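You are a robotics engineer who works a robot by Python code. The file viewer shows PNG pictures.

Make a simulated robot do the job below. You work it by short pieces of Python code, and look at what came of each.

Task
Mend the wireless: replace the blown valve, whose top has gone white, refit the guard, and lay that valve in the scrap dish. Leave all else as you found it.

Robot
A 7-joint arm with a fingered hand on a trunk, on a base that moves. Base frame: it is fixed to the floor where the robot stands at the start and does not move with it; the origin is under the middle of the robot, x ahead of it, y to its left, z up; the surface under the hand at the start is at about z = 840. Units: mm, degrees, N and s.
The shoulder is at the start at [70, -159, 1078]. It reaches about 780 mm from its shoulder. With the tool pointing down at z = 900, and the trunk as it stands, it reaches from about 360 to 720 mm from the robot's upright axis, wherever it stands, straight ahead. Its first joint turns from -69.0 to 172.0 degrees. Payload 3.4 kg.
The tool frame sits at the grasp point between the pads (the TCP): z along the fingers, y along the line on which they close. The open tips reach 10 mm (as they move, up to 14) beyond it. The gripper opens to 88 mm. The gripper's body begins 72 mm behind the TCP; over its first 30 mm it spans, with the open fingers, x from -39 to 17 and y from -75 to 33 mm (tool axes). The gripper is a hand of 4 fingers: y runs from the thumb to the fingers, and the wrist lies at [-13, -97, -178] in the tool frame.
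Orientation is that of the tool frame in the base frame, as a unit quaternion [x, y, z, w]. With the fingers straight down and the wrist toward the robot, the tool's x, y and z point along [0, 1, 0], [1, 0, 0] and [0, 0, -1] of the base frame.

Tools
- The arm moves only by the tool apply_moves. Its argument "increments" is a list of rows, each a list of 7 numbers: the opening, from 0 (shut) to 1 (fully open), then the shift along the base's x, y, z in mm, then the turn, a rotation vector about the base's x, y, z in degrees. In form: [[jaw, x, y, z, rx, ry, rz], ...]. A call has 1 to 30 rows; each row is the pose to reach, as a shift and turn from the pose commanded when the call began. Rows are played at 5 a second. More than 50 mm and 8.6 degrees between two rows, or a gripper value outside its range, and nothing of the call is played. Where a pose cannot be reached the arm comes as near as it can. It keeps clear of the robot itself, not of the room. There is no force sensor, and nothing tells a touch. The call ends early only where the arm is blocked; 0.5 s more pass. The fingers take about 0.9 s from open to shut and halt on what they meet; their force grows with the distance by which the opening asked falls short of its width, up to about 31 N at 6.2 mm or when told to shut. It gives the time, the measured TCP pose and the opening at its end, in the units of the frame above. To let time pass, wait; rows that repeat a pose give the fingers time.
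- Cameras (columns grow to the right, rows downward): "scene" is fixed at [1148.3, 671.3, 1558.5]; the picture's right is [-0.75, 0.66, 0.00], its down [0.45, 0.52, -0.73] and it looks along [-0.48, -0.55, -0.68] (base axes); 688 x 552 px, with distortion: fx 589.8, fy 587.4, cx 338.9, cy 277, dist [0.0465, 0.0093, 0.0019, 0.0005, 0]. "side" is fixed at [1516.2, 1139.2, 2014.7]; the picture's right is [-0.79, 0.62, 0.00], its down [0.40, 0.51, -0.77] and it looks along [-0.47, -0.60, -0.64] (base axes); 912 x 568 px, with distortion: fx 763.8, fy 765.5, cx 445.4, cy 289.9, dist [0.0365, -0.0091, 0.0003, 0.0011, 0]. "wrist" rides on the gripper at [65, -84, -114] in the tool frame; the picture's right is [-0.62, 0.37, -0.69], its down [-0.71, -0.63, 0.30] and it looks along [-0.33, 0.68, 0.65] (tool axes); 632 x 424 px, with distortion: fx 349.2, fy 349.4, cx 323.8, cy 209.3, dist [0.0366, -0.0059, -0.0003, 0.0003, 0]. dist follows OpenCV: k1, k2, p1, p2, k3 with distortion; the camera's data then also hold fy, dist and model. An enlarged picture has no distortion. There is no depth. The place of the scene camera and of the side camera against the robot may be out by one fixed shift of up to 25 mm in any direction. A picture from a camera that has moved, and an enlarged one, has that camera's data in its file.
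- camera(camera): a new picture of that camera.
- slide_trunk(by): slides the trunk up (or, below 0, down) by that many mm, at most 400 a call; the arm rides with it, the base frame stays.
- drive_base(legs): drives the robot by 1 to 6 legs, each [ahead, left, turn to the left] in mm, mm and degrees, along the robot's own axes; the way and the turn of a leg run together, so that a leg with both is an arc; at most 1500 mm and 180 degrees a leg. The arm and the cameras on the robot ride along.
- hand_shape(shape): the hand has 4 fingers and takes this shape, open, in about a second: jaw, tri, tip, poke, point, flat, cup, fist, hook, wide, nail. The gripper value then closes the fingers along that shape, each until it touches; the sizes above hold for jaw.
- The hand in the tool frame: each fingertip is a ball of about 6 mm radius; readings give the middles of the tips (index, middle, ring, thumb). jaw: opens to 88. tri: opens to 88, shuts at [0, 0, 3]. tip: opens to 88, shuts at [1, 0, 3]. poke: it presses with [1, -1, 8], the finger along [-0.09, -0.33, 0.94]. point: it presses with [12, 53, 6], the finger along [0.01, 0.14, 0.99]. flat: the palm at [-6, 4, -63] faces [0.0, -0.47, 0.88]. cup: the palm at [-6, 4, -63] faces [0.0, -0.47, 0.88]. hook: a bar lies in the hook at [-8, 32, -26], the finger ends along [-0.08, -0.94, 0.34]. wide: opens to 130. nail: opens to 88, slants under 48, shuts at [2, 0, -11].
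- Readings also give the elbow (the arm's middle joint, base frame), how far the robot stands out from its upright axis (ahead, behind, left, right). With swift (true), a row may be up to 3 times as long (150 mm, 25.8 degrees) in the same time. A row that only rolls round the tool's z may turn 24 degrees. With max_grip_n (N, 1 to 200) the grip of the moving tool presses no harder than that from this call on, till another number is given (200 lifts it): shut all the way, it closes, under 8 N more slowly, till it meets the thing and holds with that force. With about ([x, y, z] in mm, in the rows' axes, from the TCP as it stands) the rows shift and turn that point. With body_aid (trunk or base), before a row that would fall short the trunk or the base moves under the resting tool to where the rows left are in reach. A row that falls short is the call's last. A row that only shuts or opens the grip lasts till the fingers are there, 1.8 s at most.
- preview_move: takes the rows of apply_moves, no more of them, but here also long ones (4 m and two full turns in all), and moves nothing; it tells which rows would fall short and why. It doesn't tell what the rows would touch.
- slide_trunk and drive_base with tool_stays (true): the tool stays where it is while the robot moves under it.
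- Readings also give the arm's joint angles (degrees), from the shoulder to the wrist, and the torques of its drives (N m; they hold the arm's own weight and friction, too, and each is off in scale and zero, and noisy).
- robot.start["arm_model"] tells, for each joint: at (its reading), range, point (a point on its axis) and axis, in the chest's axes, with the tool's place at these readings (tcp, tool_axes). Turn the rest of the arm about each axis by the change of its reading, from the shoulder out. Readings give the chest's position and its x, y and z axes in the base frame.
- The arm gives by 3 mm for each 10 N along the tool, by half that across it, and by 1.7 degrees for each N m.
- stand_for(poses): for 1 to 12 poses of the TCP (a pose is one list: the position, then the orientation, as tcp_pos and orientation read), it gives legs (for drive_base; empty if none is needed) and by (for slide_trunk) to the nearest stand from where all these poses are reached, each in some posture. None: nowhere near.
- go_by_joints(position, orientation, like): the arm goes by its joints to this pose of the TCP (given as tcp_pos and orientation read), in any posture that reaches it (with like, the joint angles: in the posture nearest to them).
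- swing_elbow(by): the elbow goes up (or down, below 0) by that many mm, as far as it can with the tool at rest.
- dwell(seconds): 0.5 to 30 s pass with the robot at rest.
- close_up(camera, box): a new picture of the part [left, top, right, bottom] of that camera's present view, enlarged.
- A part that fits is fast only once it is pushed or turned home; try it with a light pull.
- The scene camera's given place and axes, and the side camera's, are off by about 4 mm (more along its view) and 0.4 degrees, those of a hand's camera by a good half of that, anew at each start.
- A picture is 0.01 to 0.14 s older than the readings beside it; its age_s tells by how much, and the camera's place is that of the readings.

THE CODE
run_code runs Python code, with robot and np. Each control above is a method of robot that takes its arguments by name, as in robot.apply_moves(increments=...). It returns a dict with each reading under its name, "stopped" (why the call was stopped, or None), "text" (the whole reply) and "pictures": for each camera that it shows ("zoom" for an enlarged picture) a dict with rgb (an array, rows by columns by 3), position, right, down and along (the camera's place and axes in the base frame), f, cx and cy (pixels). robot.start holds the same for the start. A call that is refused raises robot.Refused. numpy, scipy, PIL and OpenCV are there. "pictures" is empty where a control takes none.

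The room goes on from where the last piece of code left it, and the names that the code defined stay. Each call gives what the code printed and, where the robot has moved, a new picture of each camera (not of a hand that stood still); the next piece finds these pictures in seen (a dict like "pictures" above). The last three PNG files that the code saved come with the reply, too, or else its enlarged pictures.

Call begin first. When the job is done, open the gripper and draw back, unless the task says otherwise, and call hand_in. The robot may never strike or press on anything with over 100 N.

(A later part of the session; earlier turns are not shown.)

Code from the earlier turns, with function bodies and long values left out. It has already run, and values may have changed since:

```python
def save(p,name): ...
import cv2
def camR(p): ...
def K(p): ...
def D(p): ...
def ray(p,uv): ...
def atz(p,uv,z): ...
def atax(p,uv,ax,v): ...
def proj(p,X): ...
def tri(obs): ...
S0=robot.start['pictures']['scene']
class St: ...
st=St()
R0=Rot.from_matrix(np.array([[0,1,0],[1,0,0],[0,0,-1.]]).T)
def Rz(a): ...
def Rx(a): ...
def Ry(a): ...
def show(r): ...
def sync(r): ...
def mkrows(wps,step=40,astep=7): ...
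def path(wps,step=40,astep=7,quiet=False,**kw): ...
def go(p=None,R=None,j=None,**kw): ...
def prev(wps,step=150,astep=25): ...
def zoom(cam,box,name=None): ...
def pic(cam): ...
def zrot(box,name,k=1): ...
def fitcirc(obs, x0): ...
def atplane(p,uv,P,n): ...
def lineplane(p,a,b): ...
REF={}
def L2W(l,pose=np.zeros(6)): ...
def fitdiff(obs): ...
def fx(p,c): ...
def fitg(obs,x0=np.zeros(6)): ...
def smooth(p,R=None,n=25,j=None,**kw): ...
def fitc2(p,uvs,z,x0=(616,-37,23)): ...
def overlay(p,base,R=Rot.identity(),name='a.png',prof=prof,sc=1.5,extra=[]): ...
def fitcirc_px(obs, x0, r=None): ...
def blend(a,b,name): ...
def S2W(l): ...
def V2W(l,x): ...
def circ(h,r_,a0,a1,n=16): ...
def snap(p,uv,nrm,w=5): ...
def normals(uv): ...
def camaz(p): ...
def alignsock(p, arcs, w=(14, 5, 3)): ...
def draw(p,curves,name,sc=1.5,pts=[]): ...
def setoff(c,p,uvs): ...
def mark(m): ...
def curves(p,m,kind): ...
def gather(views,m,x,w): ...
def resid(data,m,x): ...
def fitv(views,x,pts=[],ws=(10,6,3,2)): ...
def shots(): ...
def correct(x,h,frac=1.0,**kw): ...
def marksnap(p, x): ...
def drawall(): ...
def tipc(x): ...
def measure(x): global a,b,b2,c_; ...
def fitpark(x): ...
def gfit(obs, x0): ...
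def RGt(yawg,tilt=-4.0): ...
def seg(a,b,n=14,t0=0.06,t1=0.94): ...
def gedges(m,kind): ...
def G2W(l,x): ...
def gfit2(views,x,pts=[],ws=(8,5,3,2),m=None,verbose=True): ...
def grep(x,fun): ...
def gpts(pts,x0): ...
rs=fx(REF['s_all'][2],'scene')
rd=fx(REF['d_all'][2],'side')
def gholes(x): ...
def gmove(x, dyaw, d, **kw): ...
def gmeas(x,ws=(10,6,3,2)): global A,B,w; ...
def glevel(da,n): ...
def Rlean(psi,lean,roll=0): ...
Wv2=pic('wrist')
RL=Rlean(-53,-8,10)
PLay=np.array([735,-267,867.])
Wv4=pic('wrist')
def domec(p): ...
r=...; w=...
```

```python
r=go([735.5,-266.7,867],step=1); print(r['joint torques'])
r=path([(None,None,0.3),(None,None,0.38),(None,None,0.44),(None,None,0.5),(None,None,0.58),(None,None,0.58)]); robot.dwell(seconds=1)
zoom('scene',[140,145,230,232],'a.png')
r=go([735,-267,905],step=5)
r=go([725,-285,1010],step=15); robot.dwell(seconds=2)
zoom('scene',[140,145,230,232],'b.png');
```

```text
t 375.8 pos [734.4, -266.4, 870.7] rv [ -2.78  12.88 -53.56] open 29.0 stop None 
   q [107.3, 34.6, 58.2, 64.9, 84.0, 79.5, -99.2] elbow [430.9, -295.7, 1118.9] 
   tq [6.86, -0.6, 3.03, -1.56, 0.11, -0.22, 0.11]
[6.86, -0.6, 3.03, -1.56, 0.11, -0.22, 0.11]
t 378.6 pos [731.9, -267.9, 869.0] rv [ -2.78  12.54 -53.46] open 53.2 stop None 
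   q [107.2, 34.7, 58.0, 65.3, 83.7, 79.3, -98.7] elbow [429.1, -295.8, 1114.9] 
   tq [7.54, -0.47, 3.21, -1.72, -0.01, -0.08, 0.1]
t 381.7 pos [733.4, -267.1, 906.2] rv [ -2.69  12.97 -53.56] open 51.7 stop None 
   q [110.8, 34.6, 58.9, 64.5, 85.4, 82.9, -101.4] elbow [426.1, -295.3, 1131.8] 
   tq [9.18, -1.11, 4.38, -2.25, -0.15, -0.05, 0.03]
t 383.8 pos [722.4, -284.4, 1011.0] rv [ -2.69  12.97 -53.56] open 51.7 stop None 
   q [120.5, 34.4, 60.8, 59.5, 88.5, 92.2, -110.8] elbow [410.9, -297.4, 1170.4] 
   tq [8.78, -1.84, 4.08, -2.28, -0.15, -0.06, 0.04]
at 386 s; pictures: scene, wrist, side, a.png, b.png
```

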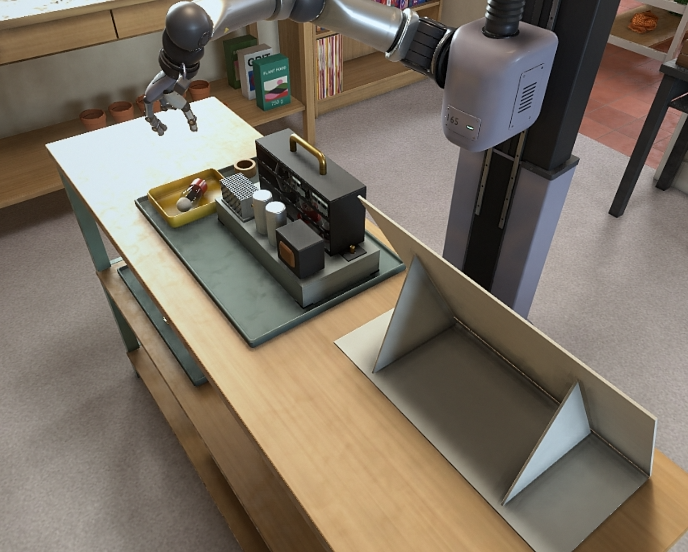

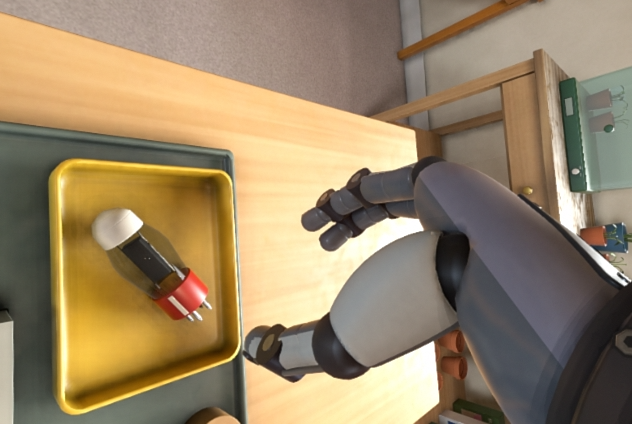

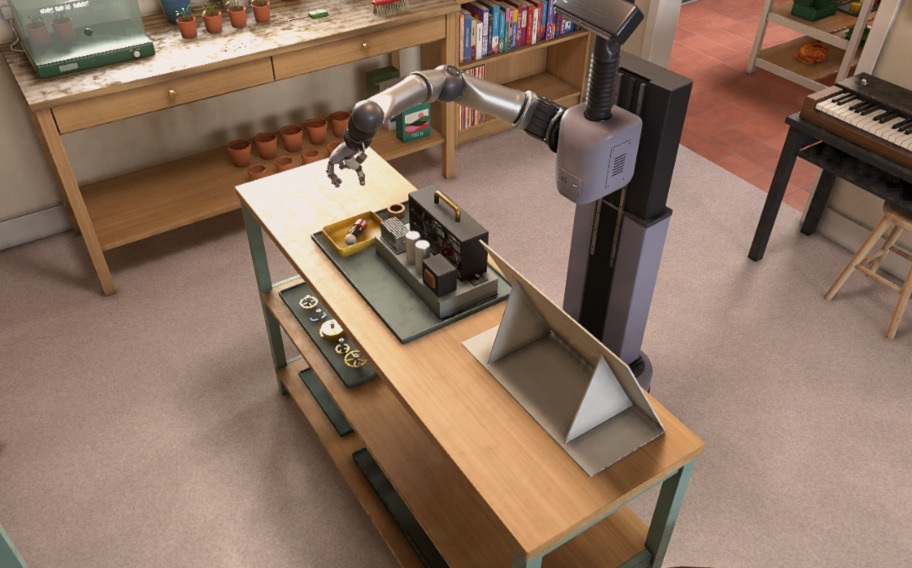

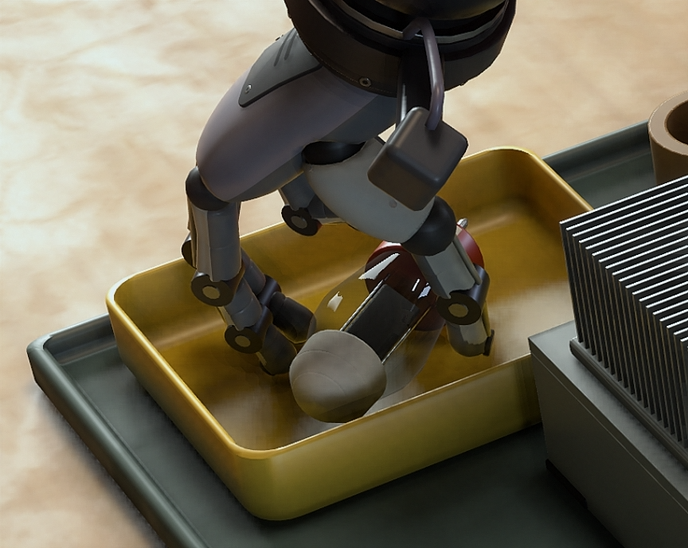

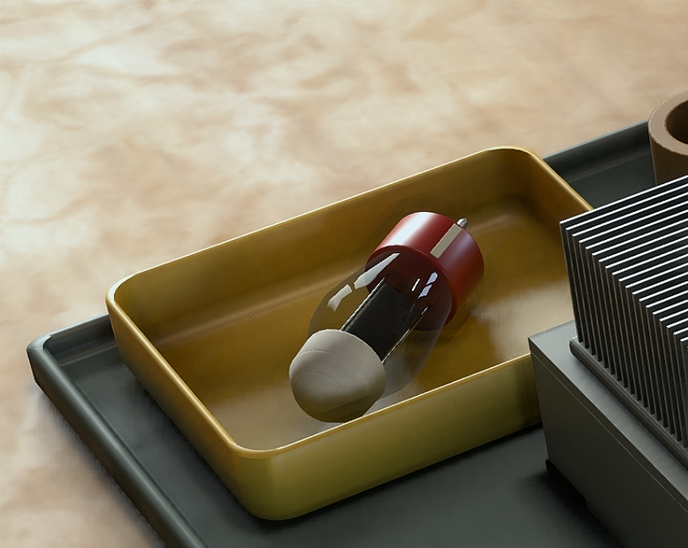

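```python
r=go([670,-290,1140],Rlean(-30,5,0),1.0,step=25,astep=5,max_grip_n=200)
r=robot.drive_base(legs=[[-126,0,0]]); print(r['robot x, y, heading']); r=robot.dwell(seconds=0.5); sync(r)
r=robot.hand_shape(shape='jaw'); st.jaw=1.0
r=go([469,-130,1169],Rz(10)*R0,step=25,astep=6); robot.dwell(seconds=2)
Zf=zoom('wrist',[40,20,330,310],'a.png'); zrot([90,90,240,260],'b.png')
blend(S0,pic('scene'),'c.png')
xf=gfit2([(fx(zoom('scene',REF['s_all'][1]),'scene'),'s'),(fx(zoom('side',REF['d_all'][1]),'side'),'s')],np.zeros(6)); xr=gfit2([(rs,'s'),(rd,'s')],np.zeros(6))
```

```text
t 388.0 pos [668.1, -290.9, 1139.3] rv [  4.92  -1.31 -29.92] open 87.8 stop None 
   q [138.1, 53.7, 69.9, 82.1, 86.7, 88.1, -125.4] elbow [326.0, -366.7, 1190.3] 
   tq [5.73, -3.6, 4.62, -1.77, -0.19, -0.51, 0.14]
[-3.0, 2.4, -0.1]
t 393.3 pos [469.0, -128.7, 1167.6] rv [ 0.08 -0.08  9.82] open 88.2 stop None 
   q [140.7, 49.1, 79.6, 97.0, 103.2, 85.1, -140.9] elbow [199.7, -352.5, 1213.7] 
   tq [5.07, -2.62, 4.57, -2.67, -0.04, -0.38, 0.04]
pose [ 1.9   4.17  3.95  0.11 -0.08 -0.03] rms 0.41 holeL [1.98 4.17 4.19] holeR [1.83 4.17 3.71]
pose [ 2.86  4.48  4.15  0.13 -0.14 -0.03] rms 0.41 holeL [2.93 4.48 4.44] holeR [2.79 4.48 3.85]
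at 395 s; pictures: scene, wrist, side, a.png, b.png, c.png
```

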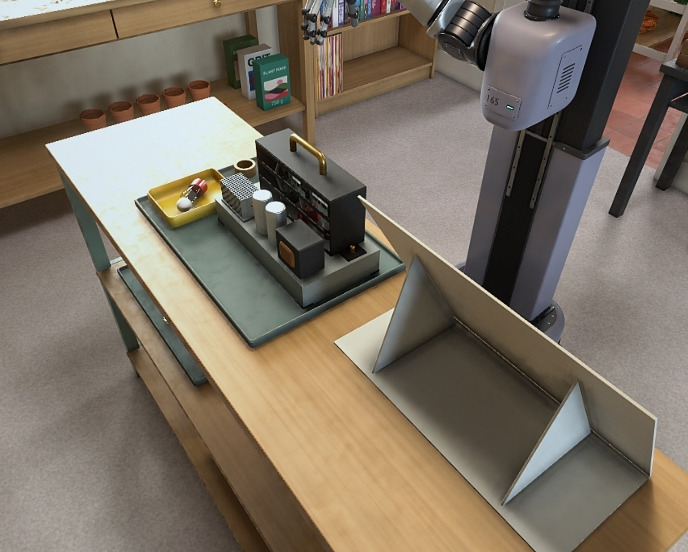

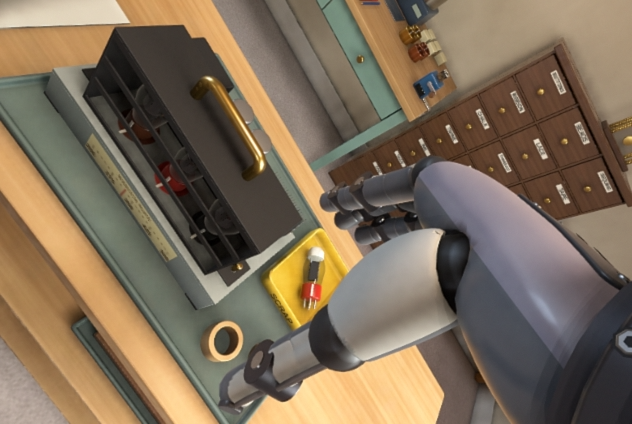

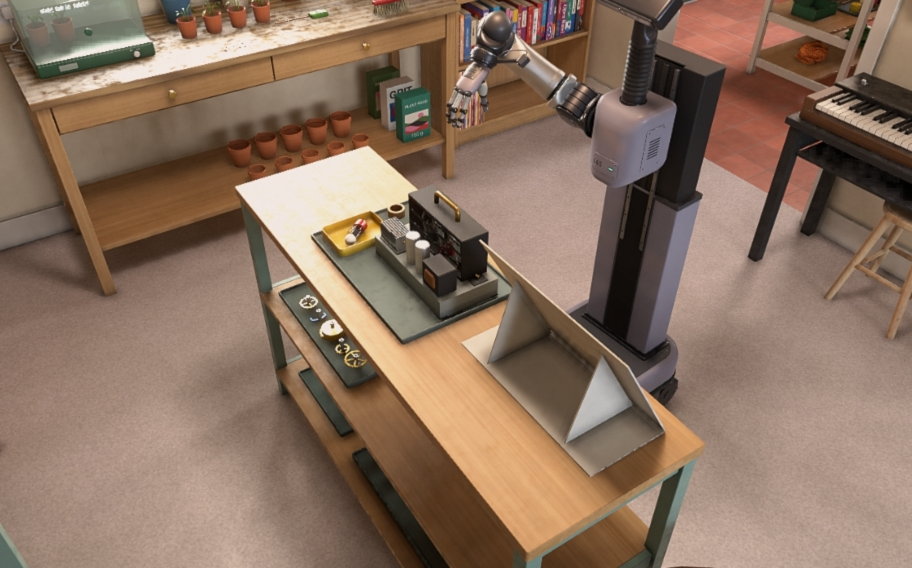

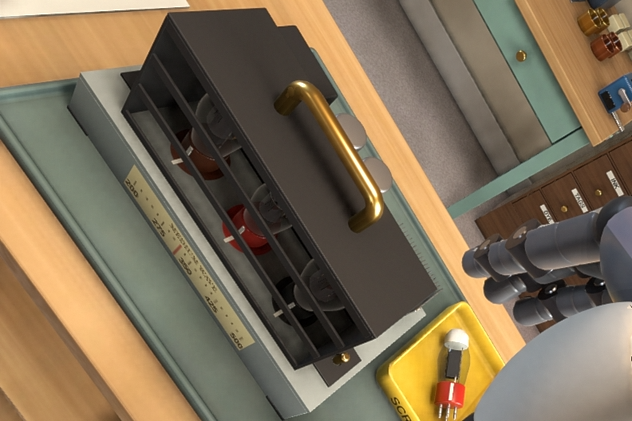

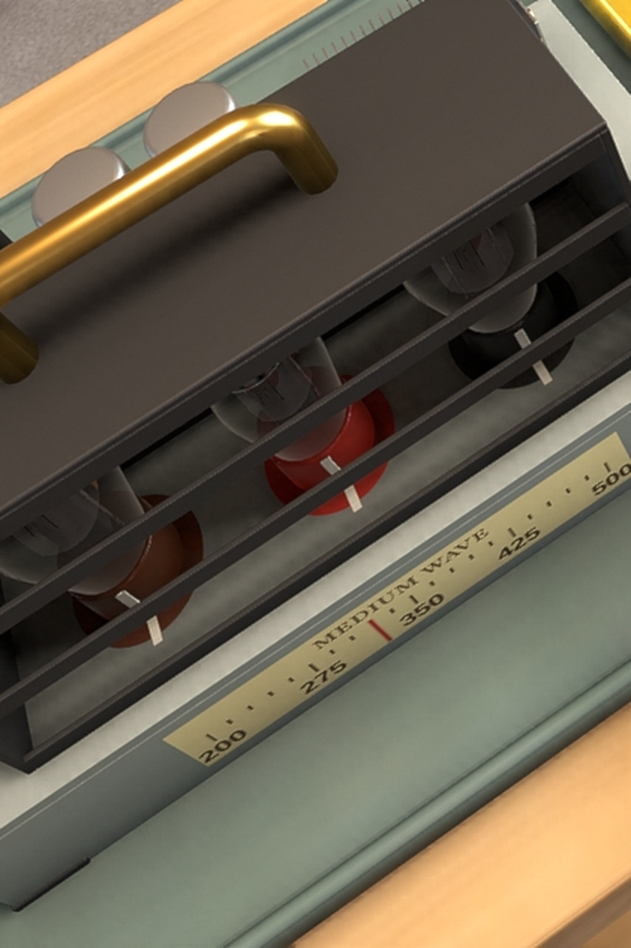

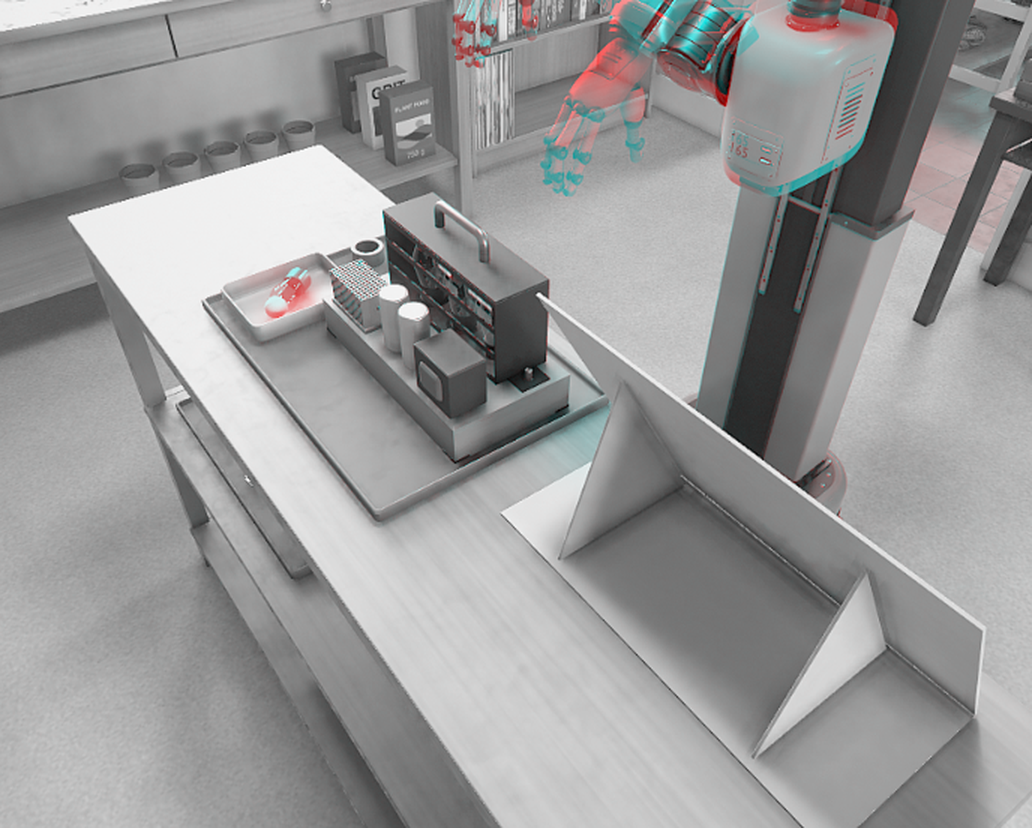

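Request:
hand_in()

```text
Handed in.
```

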